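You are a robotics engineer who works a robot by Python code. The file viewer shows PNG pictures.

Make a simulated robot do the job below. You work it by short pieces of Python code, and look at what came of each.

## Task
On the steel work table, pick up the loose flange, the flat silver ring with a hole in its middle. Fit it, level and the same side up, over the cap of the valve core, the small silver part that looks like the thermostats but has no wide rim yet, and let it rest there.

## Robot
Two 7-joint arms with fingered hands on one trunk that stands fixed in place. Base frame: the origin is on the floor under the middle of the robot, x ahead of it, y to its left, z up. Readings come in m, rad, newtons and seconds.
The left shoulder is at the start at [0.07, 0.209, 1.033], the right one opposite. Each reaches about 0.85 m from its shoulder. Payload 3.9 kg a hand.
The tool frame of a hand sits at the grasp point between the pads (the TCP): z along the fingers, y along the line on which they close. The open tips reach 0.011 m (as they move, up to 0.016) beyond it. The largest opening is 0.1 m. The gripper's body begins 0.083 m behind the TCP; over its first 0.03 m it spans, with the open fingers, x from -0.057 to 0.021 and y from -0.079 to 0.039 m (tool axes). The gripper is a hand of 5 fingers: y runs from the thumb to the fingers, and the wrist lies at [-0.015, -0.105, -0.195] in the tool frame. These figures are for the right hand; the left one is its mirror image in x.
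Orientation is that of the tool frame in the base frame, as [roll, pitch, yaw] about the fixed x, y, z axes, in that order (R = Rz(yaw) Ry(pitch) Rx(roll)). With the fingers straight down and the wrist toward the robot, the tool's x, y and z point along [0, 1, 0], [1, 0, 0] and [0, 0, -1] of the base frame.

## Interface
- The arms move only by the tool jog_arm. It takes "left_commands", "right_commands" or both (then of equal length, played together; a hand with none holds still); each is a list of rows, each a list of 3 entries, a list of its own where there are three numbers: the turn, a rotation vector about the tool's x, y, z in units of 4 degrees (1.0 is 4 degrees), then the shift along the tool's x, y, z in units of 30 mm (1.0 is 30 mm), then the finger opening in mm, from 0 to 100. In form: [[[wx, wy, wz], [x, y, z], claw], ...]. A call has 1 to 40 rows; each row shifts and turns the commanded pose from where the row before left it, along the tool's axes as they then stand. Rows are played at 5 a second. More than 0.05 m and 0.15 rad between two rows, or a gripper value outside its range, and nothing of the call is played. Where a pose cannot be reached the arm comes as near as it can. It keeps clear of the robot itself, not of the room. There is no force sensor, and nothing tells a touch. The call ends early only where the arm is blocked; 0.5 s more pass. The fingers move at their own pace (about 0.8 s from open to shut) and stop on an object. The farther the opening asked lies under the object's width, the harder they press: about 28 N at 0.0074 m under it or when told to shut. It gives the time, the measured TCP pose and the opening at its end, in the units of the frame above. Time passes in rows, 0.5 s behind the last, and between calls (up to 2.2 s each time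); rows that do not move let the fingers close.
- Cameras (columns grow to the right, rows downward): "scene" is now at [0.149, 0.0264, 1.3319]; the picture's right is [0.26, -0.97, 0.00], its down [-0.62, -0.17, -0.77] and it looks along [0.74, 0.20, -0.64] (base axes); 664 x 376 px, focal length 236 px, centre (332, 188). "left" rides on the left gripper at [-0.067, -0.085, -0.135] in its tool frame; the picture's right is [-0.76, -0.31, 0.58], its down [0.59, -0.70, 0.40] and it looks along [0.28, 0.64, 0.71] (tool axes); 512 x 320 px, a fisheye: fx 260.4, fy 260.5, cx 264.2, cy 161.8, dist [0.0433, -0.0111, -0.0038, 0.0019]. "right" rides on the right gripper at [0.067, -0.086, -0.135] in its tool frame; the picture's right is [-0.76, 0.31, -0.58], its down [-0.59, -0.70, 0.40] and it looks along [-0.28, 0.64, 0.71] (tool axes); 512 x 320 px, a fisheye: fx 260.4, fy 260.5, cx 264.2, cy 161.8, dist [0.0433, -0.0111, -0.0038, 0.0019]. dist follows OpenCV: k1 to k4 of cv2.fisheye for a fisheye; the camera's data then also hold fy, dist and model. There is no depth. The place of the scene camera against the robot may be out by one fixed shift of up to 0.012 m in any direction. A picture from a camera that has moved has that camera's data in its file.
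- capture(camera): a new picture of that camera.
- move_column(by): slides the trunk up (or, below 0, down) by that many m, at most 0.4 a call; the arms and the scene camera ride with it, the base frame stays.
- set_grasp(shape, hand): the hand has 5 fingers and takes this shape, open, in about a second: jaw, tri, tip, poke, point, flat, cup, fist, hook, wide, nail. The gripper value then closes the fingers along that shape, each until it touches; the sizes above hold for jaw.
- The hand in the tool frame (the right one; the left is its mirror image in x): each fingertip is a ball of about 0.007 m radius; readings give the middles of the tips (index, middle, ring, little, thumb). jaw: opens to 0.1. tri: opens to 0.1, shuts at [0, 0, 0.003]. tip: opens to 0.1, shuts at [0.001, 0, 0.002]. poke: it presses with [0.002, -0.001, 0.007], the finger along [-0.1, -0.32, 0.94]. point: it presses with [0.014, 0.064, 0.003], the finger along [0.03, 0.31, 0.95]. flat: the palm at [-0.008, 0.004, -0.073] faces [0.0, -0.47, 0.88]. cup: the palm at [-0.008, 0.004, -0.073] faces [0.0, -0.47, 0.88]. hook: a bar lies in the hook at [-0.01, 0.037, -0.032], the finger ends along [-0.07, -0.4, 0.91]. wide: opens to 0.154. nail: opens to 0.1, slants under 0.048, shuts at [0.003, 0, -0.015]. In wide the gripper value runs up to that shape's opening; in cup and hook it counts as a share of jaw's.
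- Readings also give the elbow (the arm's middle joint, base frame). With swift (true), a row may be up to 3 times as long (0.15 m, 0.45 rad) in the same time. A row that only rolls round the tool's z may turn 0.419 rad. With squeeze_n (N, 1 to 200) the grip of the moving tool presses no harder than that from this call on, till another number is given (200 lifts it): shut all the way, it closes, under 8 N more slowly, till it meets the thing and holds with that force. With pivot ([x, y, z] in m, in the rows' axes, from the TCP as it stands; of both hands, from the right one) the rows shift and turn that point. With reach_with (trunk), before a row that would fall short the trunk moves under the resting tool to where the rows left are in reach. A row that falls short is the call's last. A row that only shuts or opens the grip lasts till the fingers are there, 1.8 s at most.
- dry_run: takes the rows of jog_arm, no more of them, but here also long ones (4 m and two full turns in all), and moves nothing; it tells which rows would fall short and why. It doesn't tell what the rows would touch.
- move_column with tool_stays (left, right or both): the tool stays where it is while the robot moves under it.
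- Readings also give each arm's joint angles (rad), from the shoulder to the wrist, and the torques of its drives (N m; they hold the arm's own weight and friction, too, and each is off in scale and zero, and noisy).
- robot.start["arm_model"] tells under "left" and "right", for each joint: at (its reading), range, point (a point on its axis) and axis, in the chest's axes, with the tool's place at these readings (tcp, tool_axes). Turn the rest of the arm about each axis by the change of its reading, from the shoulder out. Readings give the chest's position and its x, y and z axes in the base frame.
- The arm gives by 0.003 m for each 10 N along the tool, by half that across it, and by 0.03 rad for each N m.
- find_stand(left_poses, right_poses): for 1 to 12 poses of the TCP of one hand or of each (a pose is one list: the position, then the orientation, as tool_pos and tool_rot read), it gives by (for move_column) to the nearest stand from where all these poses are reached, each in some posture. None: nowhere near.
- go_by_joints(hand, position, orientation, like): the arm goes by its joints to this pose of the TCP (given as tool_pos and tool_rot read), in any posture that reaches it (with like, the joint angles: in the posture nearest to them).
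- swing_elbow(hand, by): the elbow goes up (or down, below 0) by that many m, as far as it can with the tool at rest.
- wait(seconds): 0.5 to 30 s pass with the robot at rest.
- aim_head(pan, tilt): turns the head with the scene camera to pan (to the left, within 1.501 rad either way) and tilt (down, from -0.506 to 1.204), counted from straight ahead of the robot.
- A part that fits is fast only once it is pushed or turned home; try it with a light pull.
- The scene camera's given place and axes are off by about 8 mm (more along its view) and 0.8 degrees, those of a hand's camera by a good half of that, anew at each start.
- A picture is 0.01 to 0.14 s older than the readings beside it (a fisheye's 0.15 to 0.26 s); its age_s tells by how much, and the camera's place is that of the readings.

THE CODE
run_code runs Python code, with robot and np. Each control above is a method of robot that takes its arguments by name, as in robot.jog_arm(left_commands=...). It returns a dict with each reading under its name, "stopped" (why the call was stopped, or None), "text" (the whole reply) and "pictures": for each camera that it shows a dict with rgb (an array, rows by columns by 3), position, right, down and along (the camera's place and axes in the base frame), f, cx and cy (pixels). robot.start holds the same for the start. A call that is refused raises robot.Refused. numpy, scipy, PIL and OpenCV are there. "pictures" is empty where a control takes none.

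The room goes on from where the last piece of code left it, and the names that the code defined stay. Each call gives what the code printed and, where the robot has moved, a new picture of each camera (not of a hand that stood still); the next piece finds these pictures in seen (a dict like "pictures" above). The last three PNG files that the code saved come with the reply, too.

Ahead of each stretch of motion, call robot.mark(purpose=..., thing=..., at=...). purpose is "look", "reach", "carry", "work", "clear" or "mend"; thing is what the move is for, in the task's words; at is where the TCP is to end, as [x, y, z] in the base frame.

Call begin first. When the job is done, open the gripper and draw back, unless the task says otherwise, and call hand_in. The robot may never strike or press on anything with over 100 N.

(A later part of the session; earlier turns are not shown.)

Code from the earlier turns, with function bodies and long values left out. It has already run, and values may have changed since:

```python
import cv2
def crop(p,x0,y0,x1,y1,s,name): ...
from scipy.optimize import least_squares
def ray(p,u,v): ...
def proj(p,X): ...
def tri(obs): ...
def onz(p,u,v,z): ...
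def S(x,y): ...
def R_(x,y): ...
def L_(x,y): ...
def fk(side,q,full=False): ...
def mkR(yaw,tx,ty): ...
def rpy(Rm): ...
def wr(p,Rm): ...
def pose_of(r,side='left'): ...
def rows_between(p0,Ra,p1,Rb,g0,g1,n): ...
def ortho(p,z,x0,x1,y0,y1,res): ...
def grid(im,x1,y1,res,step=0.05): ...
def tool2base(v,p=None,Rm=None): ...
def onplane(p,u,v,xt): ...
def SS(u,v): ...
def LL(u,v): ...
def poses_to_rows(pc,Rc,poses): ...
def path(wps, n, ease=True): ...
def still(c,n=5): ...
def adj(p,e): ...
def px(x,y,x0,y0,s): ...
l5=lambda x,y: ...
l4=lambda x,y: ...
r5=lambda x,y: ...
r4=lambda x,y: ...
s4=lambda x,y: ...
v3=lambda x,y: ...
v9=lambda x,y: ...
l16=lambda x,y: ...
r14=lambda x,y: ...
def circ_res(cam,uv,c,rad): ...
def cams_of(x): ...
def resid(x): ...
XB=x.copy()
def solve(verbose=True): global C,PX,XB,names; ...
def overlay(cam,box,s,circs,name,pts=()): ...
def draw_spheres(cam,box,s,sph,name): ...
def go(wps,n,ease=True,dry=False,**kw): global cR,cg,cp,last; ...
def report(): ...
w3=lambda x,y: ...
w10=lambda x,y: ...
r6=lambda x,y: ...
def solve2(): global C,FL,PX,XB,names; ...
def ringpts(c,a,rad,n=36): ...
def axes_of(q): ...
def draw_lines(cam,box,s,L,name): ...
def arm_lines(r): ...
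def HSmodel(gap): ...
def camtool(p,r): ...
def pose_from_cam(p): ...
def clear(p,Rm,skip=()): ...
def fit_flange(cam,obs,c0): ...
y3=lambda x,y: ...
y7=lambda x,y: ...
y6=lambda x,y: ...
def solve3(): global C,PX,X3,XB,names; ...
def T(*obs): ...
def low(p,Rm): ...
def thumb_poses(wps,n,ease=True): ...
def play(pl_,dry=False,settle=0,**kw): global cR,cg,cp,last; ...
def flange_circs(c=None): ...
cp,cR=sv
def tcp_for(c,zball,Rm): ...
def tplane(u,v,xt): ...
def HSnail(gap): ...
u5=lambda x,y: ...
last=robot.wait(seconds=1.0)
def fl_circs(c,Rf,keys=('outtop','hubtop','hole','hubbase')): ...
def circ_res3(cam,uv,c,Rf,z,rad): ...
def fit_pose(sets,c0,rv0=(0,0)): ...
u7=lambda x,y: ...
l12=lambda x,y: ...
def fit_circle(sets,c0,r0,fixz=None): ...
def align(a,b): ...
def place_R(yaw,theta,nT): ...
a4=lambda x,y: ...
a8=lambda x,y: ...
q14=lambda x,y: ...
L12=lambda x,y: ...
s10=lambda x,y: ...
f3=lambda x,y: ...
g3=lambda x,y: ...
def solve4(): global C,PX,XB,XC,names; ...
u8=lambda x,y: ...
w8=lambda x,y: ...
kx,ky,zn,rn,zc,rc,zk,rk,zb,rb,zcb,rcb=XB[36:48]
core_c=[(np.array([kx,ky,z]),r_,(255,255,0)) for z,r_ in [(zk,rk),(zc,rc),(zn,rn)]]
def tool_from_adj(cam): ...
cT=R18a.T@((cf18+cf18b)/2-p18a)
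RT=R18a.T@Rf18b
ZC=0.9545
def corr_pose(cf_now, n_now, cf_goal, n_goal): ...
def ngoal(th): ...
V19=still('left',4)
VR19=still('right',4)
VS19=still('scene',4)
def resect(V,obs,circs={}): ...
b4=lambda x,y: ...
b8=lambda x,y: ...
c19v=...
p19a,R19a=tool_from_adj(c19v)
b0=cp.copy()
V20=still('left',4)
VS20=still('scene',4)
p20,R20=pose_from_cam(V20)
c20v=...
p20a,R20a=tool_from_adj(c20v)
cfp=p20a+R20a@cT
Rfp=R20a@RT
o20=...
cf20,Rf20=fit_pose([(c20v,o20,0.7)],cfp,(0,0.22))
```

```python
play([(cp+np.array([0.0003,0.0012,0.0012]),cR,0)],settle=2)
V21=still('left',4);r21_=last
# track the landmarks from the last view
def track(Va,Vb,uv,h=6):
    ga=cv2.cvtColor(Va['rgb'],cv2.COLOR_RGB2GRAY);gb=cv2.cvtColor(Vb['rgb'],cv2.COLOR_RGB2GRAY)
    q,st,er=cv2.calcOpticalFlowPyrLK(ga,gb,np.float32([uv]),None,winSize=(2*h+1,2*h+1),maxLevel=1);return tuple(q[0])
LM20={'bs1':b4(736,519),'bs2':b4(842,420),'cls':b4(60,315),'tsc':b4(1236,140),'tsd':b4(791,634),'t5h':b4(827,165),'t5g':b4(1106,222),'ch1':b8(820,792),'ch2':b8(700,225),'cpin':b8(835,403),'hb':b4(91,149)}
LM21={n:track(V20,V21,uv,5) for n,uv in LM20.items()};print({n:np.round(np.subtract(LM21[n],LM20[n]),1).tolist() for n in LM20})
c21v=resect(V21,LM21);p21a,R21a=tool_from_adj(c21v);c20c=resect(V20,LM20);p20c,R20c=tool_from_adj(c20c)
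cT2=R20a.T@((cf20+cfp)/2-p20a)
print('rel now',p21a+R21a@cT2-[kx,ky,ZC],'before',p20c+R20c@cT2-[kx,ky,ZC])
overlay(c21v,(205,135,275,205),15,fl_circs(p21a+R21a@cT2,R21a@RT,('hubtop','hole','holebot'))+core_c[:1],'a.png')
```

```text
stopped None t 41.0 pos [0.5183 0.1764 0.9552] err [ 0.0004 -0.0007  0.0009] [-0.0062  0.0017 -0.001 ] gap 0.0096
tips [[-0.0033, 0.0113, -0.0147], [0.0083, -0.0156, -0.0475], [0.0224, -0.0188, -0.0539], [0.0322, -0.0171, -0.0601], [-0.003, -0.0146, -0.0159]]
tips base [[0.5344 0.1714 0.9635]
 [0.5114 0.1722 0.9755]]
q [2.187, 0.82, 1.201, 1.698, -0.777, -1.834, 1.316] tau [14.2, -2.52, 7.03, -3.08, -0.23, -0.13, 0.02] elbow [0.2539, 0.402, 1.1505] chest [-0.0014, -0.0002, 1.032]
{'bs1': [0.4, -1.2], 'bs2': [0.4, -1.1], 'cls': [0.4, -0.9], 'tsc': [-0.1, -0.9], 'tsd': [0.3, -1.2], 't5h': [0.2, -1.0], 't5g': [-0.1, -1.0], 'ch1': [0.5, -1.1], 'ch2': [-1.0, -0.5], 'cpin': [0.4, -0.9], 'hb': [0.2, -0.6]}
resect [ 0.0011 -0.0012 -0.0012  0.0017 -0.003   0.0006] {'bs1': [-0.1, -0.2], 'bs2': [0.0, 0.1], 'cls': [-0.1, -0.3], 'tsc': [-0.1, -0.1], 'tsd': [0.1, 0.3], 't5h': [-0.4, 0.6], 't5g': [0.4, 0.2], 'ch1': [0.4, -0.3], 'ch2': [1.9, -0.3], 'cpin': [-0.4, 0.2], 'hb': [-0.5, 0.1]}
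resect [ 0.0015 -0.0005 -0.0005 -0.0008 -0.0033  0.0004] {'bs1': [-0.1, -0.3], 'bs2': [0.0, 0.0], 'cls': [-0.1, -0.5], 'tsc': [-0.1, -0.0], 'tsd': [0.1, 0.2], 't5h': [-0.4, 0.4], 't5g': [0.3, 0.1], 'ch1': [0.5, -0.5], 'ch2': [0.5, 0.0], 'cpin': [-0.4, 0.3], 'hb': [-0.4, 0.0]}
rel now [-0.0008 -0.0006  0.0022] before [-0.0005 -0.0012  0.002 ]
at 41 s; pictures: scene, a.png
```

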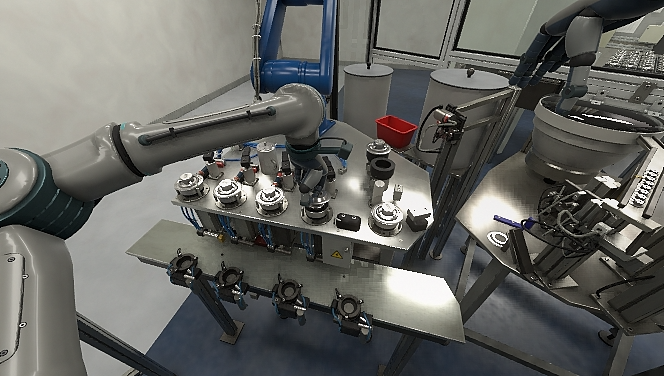

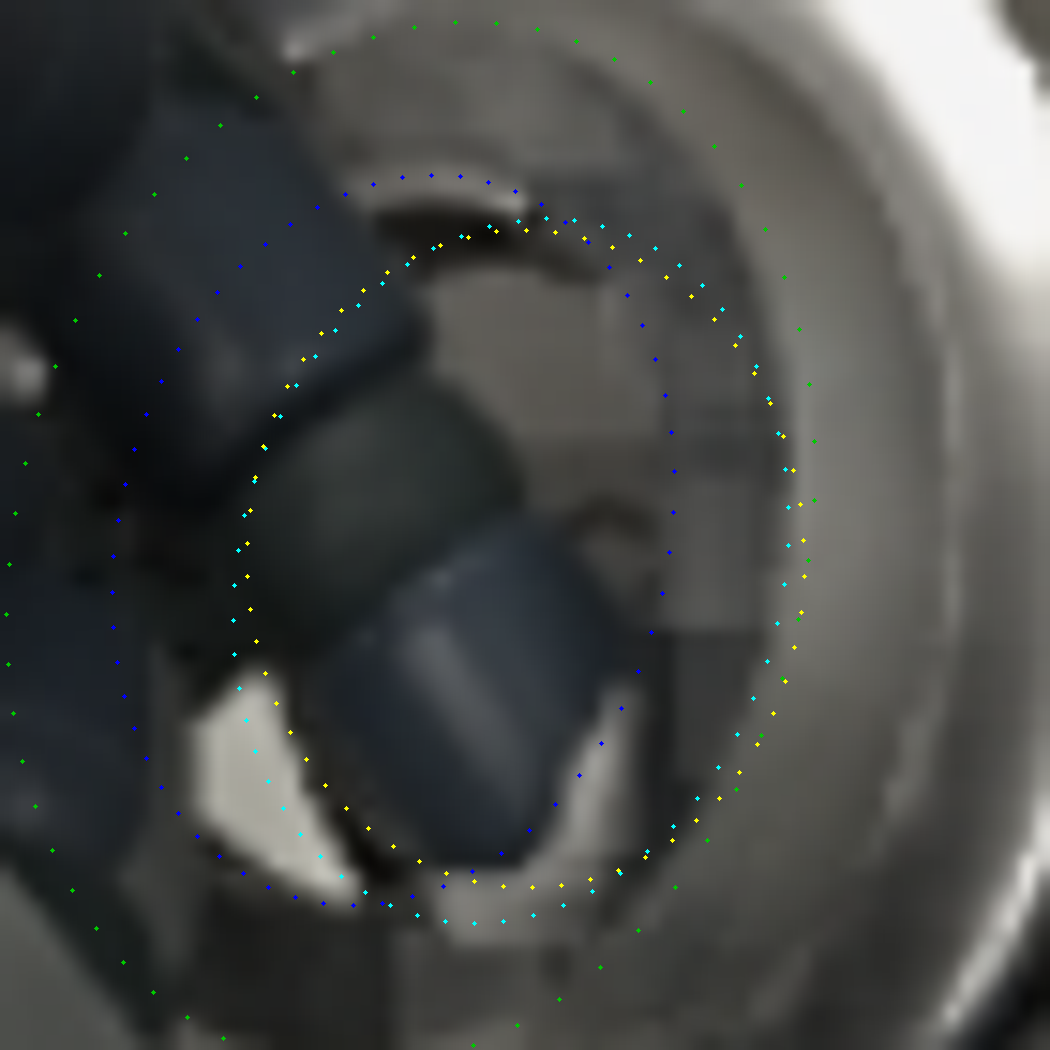

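```python
b0=cp.copy()
robot.mark(purpose='clear',thing='flange',at=[float(a) for a in b0+[0.001,0,0.004]])
play([(b0+np.array([0.0005,0,0.0003]),cR,26),(b0+np.array([0.0008,0,0.002]),cR,26),(b0+np.array([0.001,0,0.004]),cR,26)],settle=2)
V22=still('left',4);VR22=still('right',4);VS22=still('scene',4);r22_=last
crop(V22,190,105,335,240,8,'a.png');crop(VR22,0,65,50,145,12,'b.png');crop(VS22,290,165,350,230,15,'c.png')
```

```text
stopped None t 43.1 pos [0.5204 0.1777 0.962 ] err [0.0015 0.0006 0.0037] [-0.009   0.0018 -0.0032] gap 0.0276
tips [[-0.0022, 0.0224, -0.0131], [0.0092, -0.0116, -0.0329], [0.0227, -0.0175, -0.0409], [0.0335, -0.0163, -0.0483], [-0.0029, -0.0222, -0.0157]]
tips base [[0.546  0.1737 0.9644]
 [0.5065 0.1738 0.9852]]
q [2.196, 0.815, 1.203, 1.684, -0.764, -1.841, 1.312] tau [12.59, -3.04, 5.84, -2.6, -0.19, -0.21, 0.0] elbow [0.2531, 0.4023, 1.1525] chest [-0.0016, -0.0003, 1.032]
at 43 s; pictures: scene, left, a.png, b.png, c.png
```

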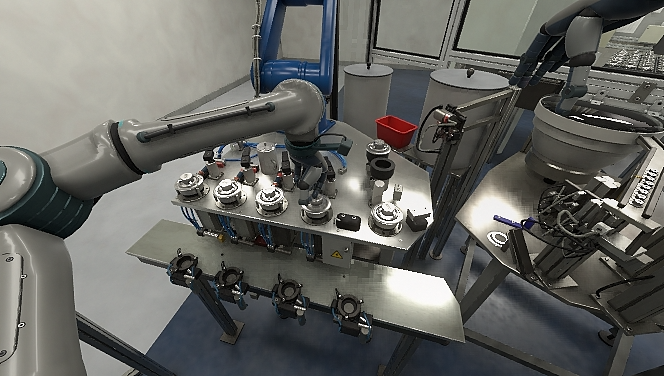

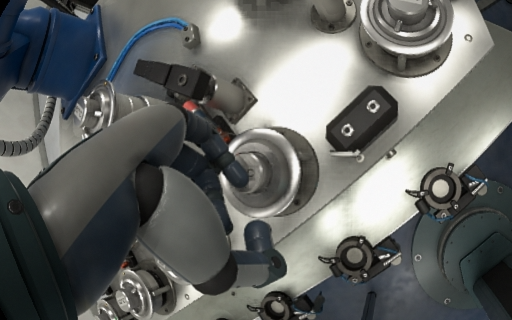

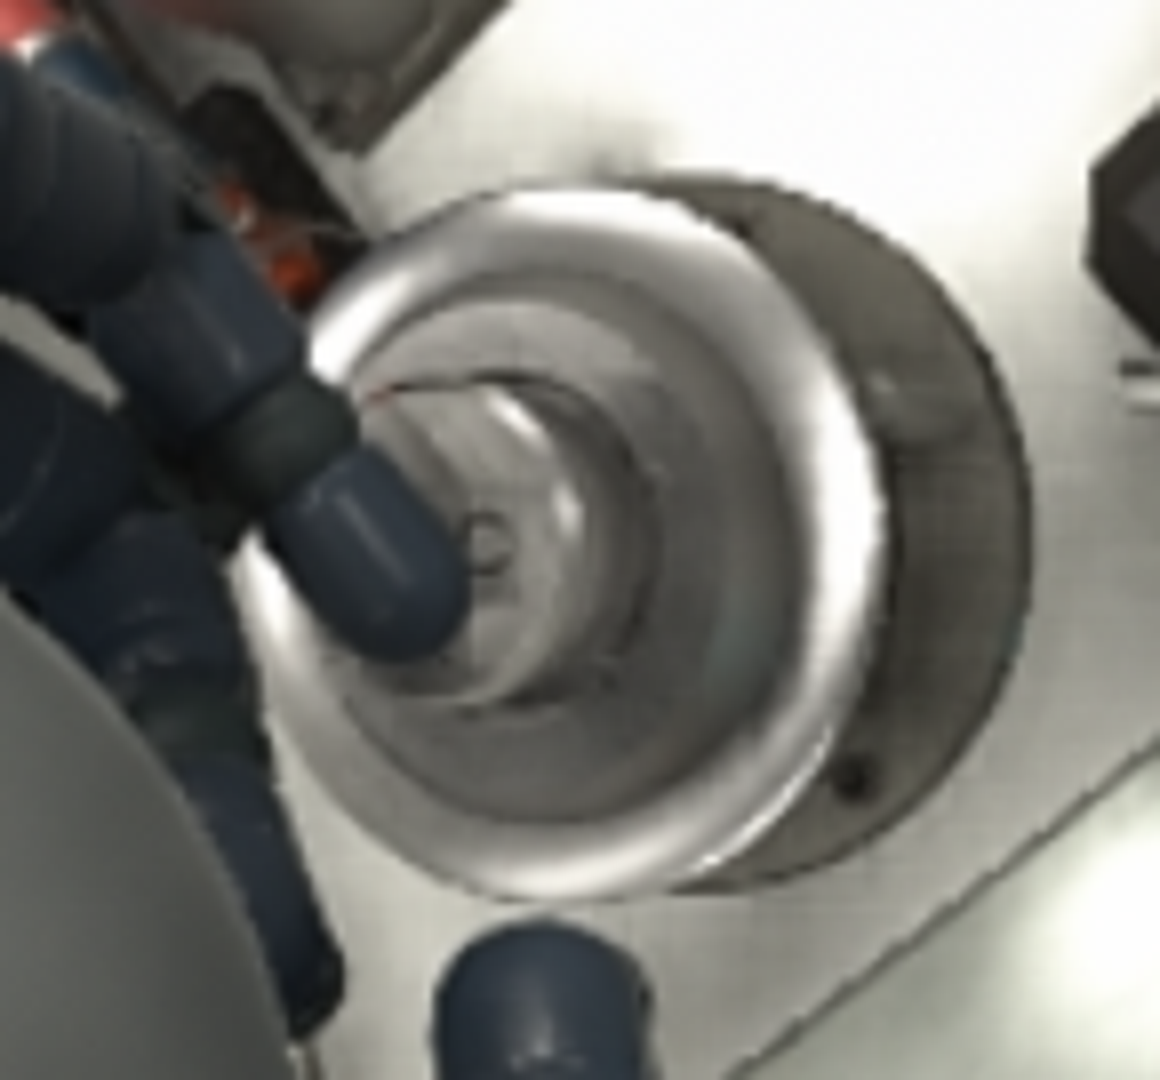

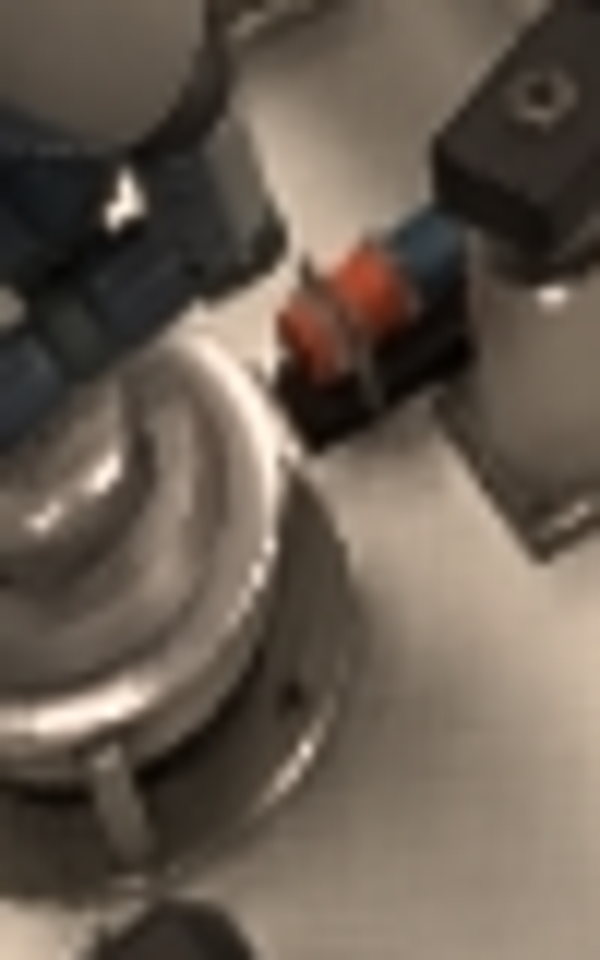

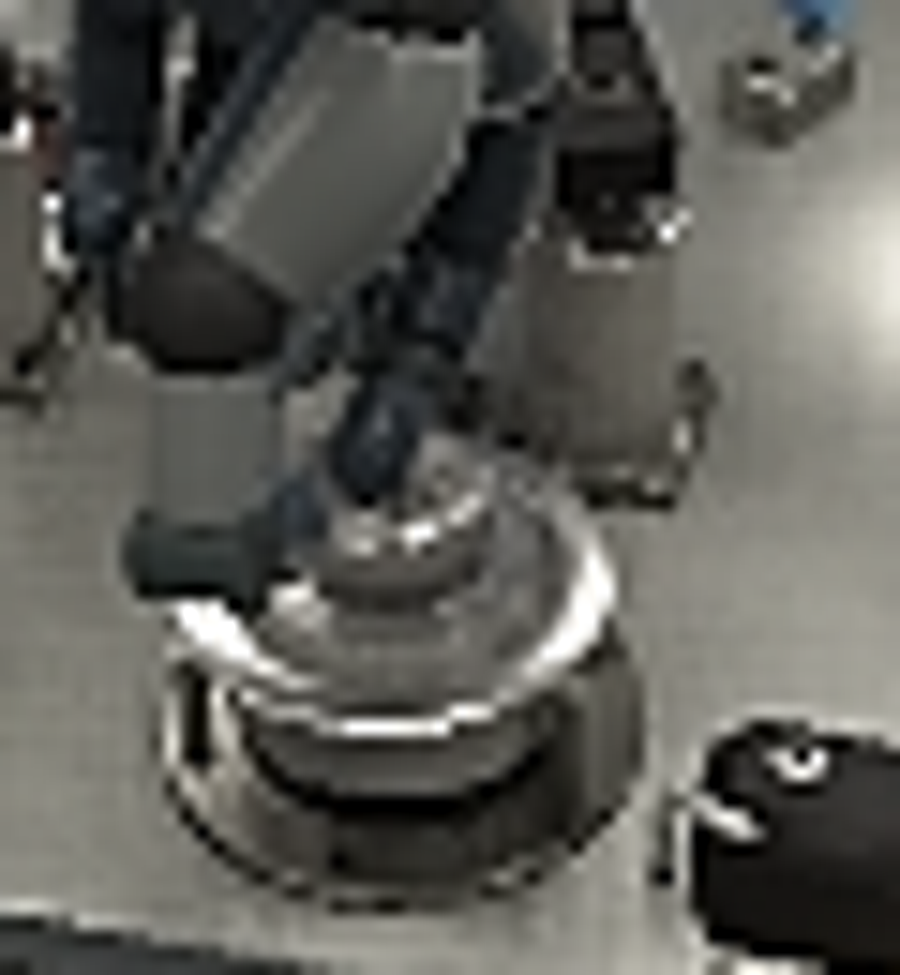

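```python
c22v=resect(V22,{n:track(V19,V22,uv,5) for n,uv in {'bs1':b4(761,523),'bs2':b4(863,426),'cls':b4(97,321),'tsc':b4(1242,152),'tsd':b4(811,635),'t5h':b4(844,176),'t5g':b4(1115,233),'ch1':b8(872,782),'hb':b4(112,153)}.items()})
o22={'outtop':[b8(*a) for a in [(310,330),(370,255),(470,200),(580,184),(680,205),(760,265),(245,600),(275,730),(350,830)]],
'outbot':[b8(*a) for a in [(835,365),(880,480),(888,590),(860,710),(790,810),(690,880),(560,905)]],
'hubtop':[b8(*a) for a in [(370,365),(440,315),(520,300),(600,322)]],
'hubbase':[b8(*a) for a in [(400,315),(480,275),(570,268),(660,300),(350,690),(420,785),(530,822),(630,812),(720,755),(785,650),(800,530),(770,410)]],
'hole':[b8(*a) for a in [(520,373),(590,400),(640,465),(657,545),(640,630),(600,683),(520,710)]]}
cf22,Rf22=fit_pose([(c22v,o22,0.7)],[kx,ky,0.936]);print('off axis',cf22[:2]-[kx,ky],'bottom z',cf22[2],'collar',zc,'nest',zn)
overlay(c22v,(190,105,335,240),8,fl_circs(cf22,Rf22),'a.png');overlay(adj(VS22,XB[12:18]),(290,180,350,230),15,fl_circs(cf22,Rf22),'b.png');overlay(adj(VR22,XB[6:12]),(0,80,50,145),12,fl_circs(cf22,Rf22),'c.png')
```

```text
resect [ 0.0021 -0.0017 -0.0009  0.0006 -0.0033  0.0011] {'bs1': [-0.1, -0.3], 'bs2': [0.2, 0.3], 'cls': [-0.3, -0.3], 'tsc': [-0.3, -0.1], 'tsd': [-0.0, 0.1], 't5h': [-0.1, 0.2], 't5g': [0.6, 0.5], 'ch1': [0.5, -0.3], 'hb': [-0.1, 0.1]}
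c [0.5462 0.171  0.9356] normal [ 0.012  -0.0005  0.9999] tilt [0.0279 0.6885] rms 0.8134202521896978 sd [0.0003 0.0004 0.0009 0.0193 0.0185]
off axis [-0.0012 -0.    ] bottom z 0.9356328321993483 collar 0.9357311540164155 nest 0.9327293336229585
at 43 s; pictures: a.png, b.png, c.png
```

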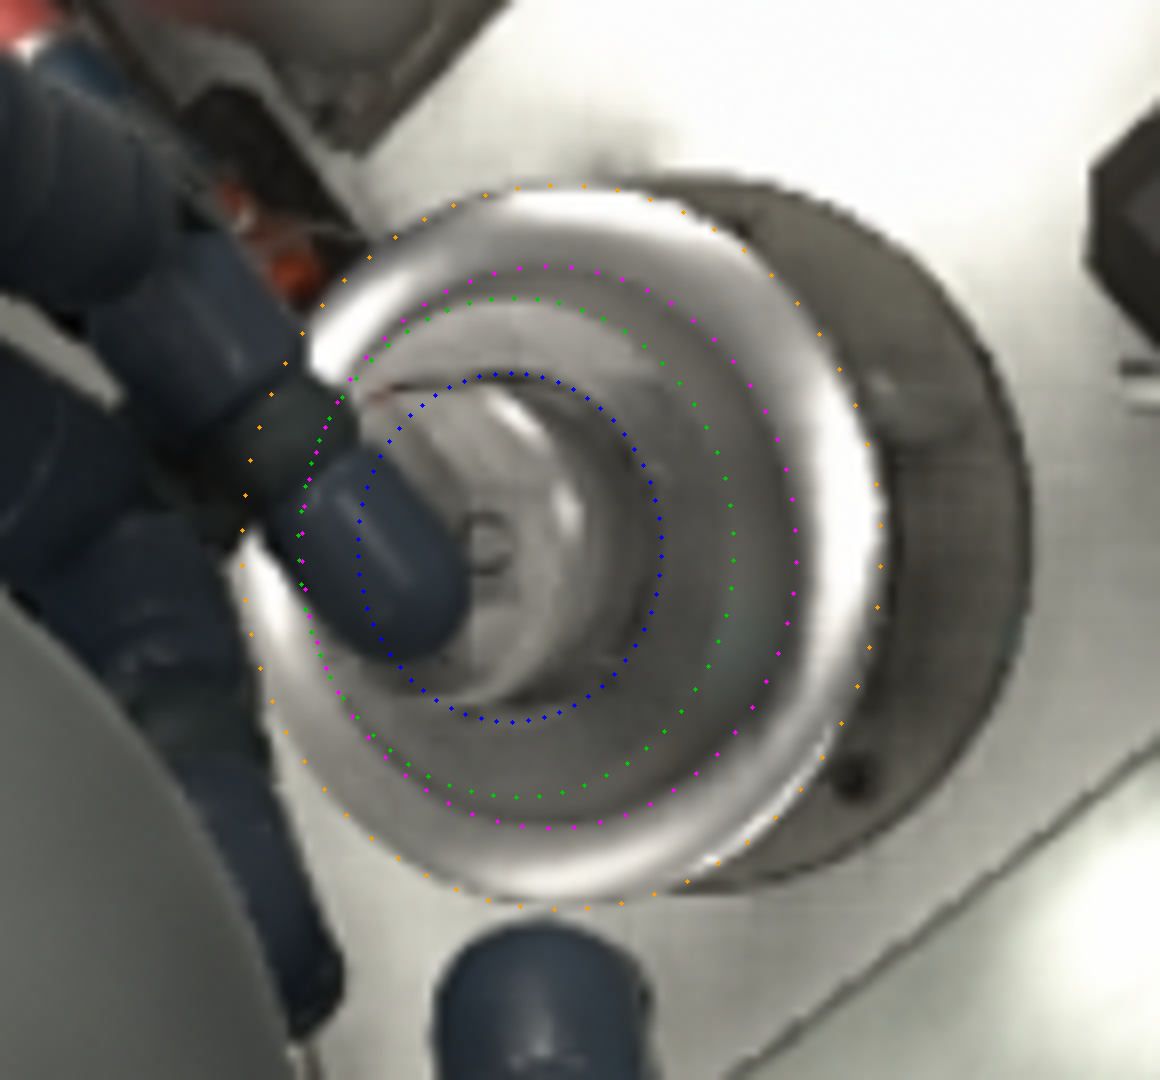

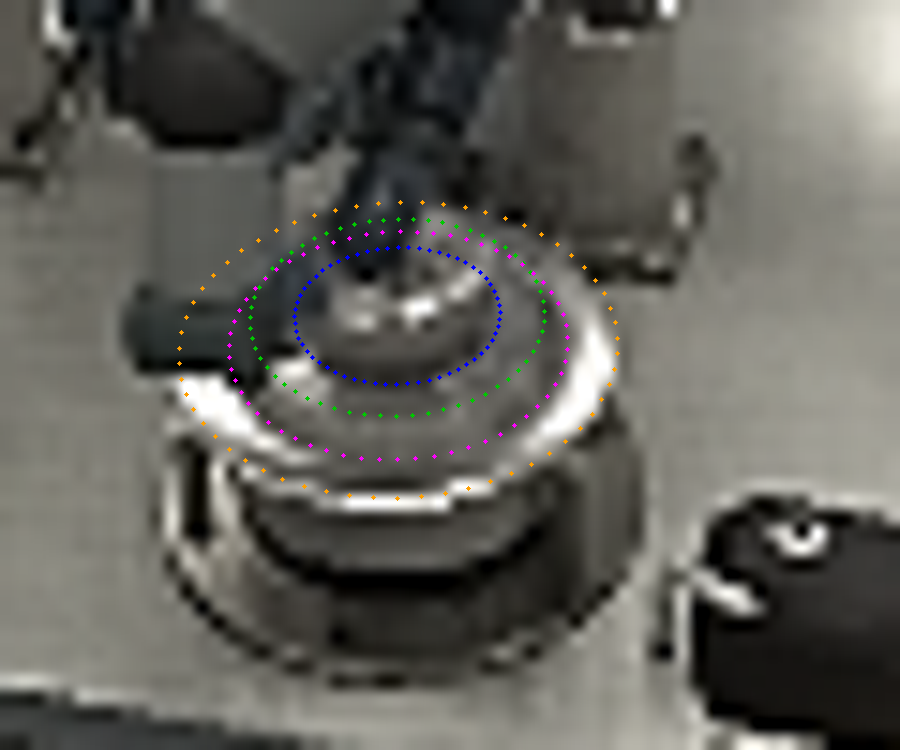

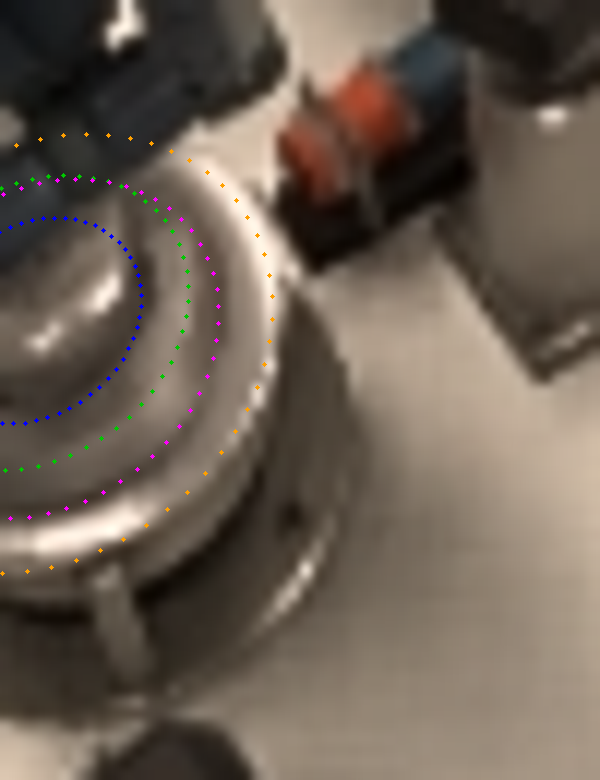

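```python
E=np.array([0.47,0.22,1.10])
pl_=path([(cp,cR,26),(cp+[-0.002,0,0.045],cR,26),(E,mkR(0,5,0),100)],9)
print(robot.dry_run(left_commands=poses_to_rows(cp,cR,pl_))['text'].split('\n')[0])
robot.mark(purpose='clear',thing='flange',at=[float(a) for a in E])
play(pl_,settle=1)
V23=still('left',3);VS23=still('scene',4);VR23=still('right',3)
crop(VS23,160,100,450,260,4,'a.png');crop(V23,200,0,512,260,4,'b.png');crop(VR23,0,0,220,240,4,'c.png')
```

```text
every row is in reach
stopped None t 45.6 pos [0.4708 0.2219 1.1007] err [0.0008 0.0019 0.0007] [-0.0007 -0.0019  0.001 ] gap 0.0995
tips [[-0.0016, 0.0551, -0.0017], [0.0096, -0.0121, -0.0321], [0.0227, -0.0175, -0.0409], [0.0335, -0.0163, -0.0483], [-0.0002, -0.0586, 0.0032]]
tips base [[0.5258 0.2203 1.0976]
 [0.4121 0.2218 1.1026]]
q [2.48, 1.105, 1.34, 1.904, -0.759, -1.951, 1.419] tau [10.51, -6.05, 6.13, -3.72, -0.36, -0.01, 0.0] elbow [0.1713, 0.4511, 1.1545] chest [0.0007, -0.0001, 1.035]
at 46 s; pictures: scene, left, a.png, b.png, c.png
```

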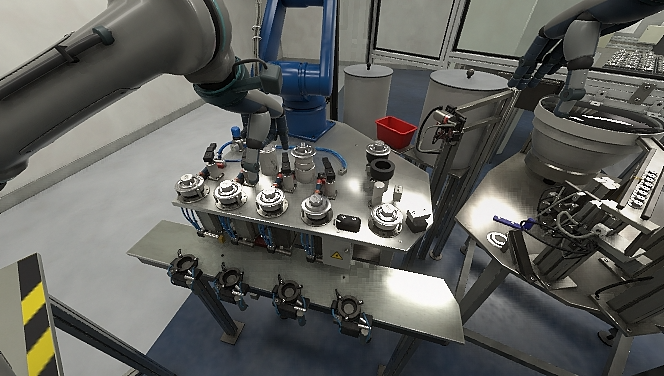

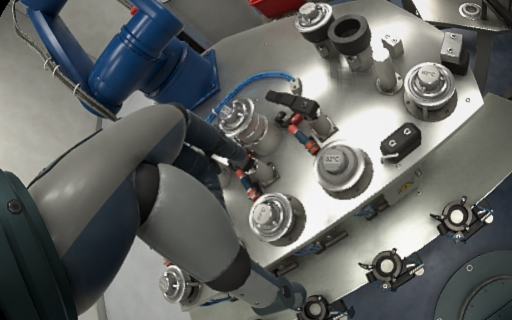

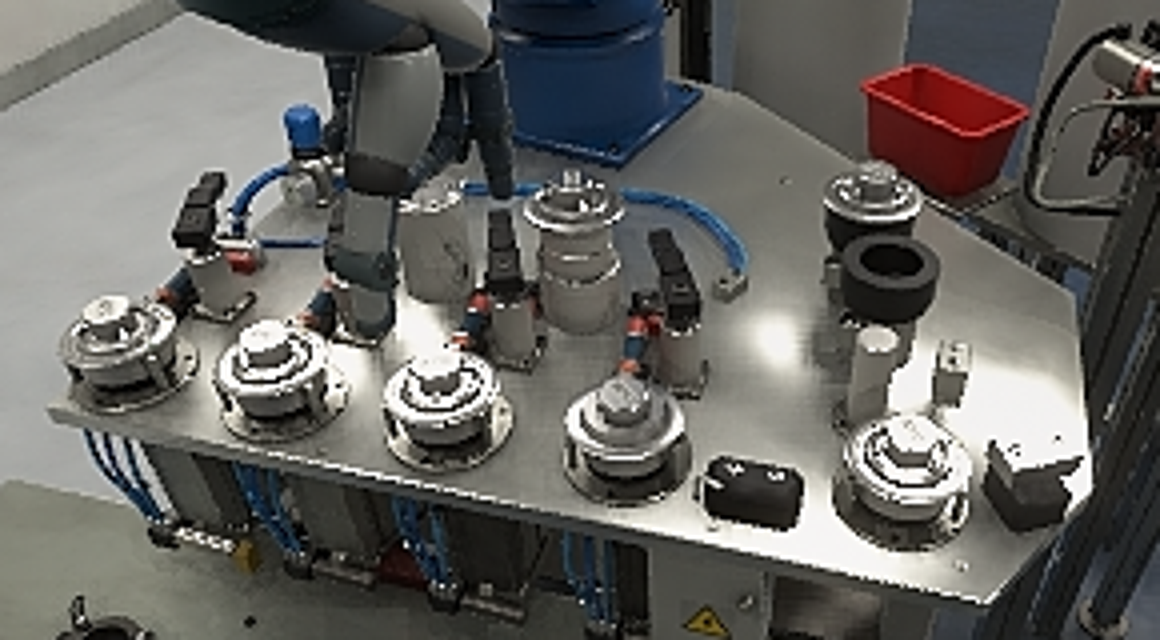

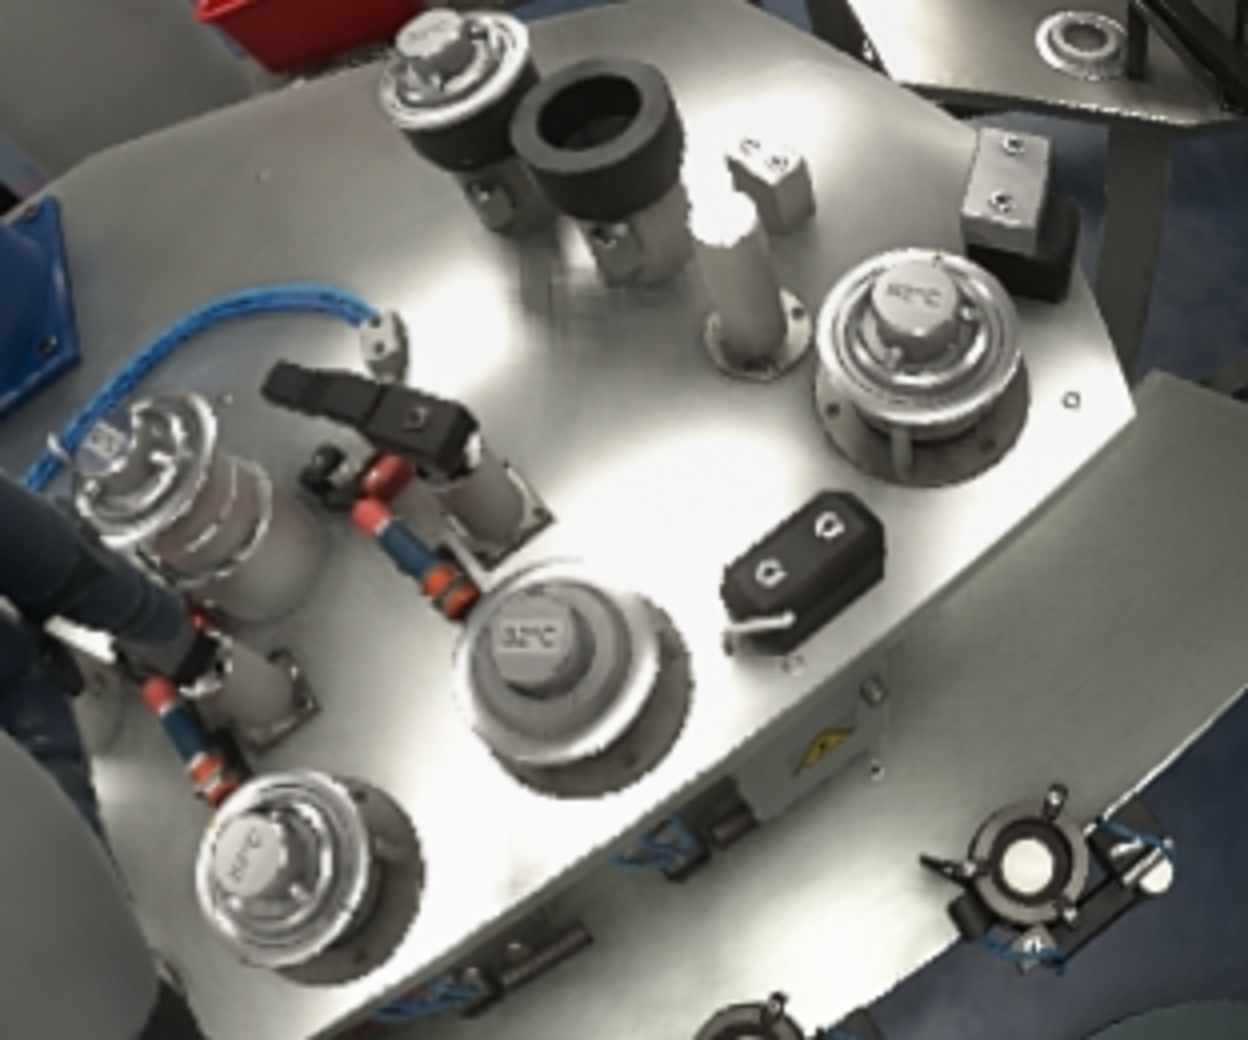

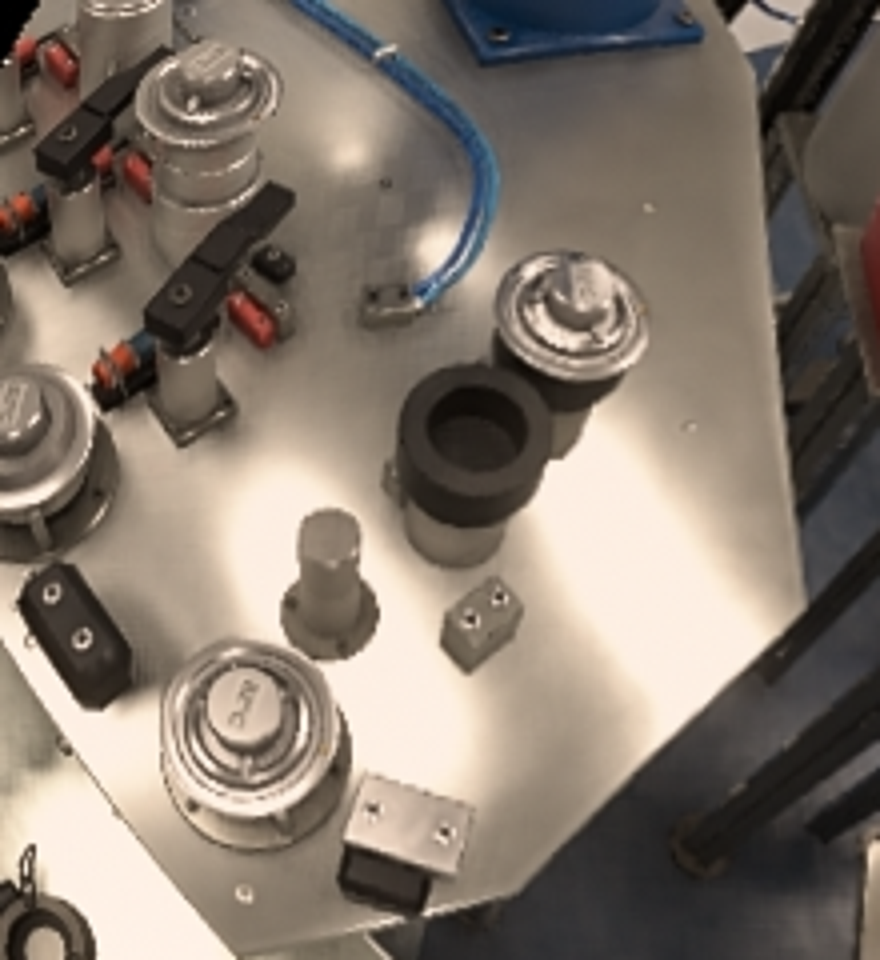

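Request:
hand_in()

```text
Handed in.
```

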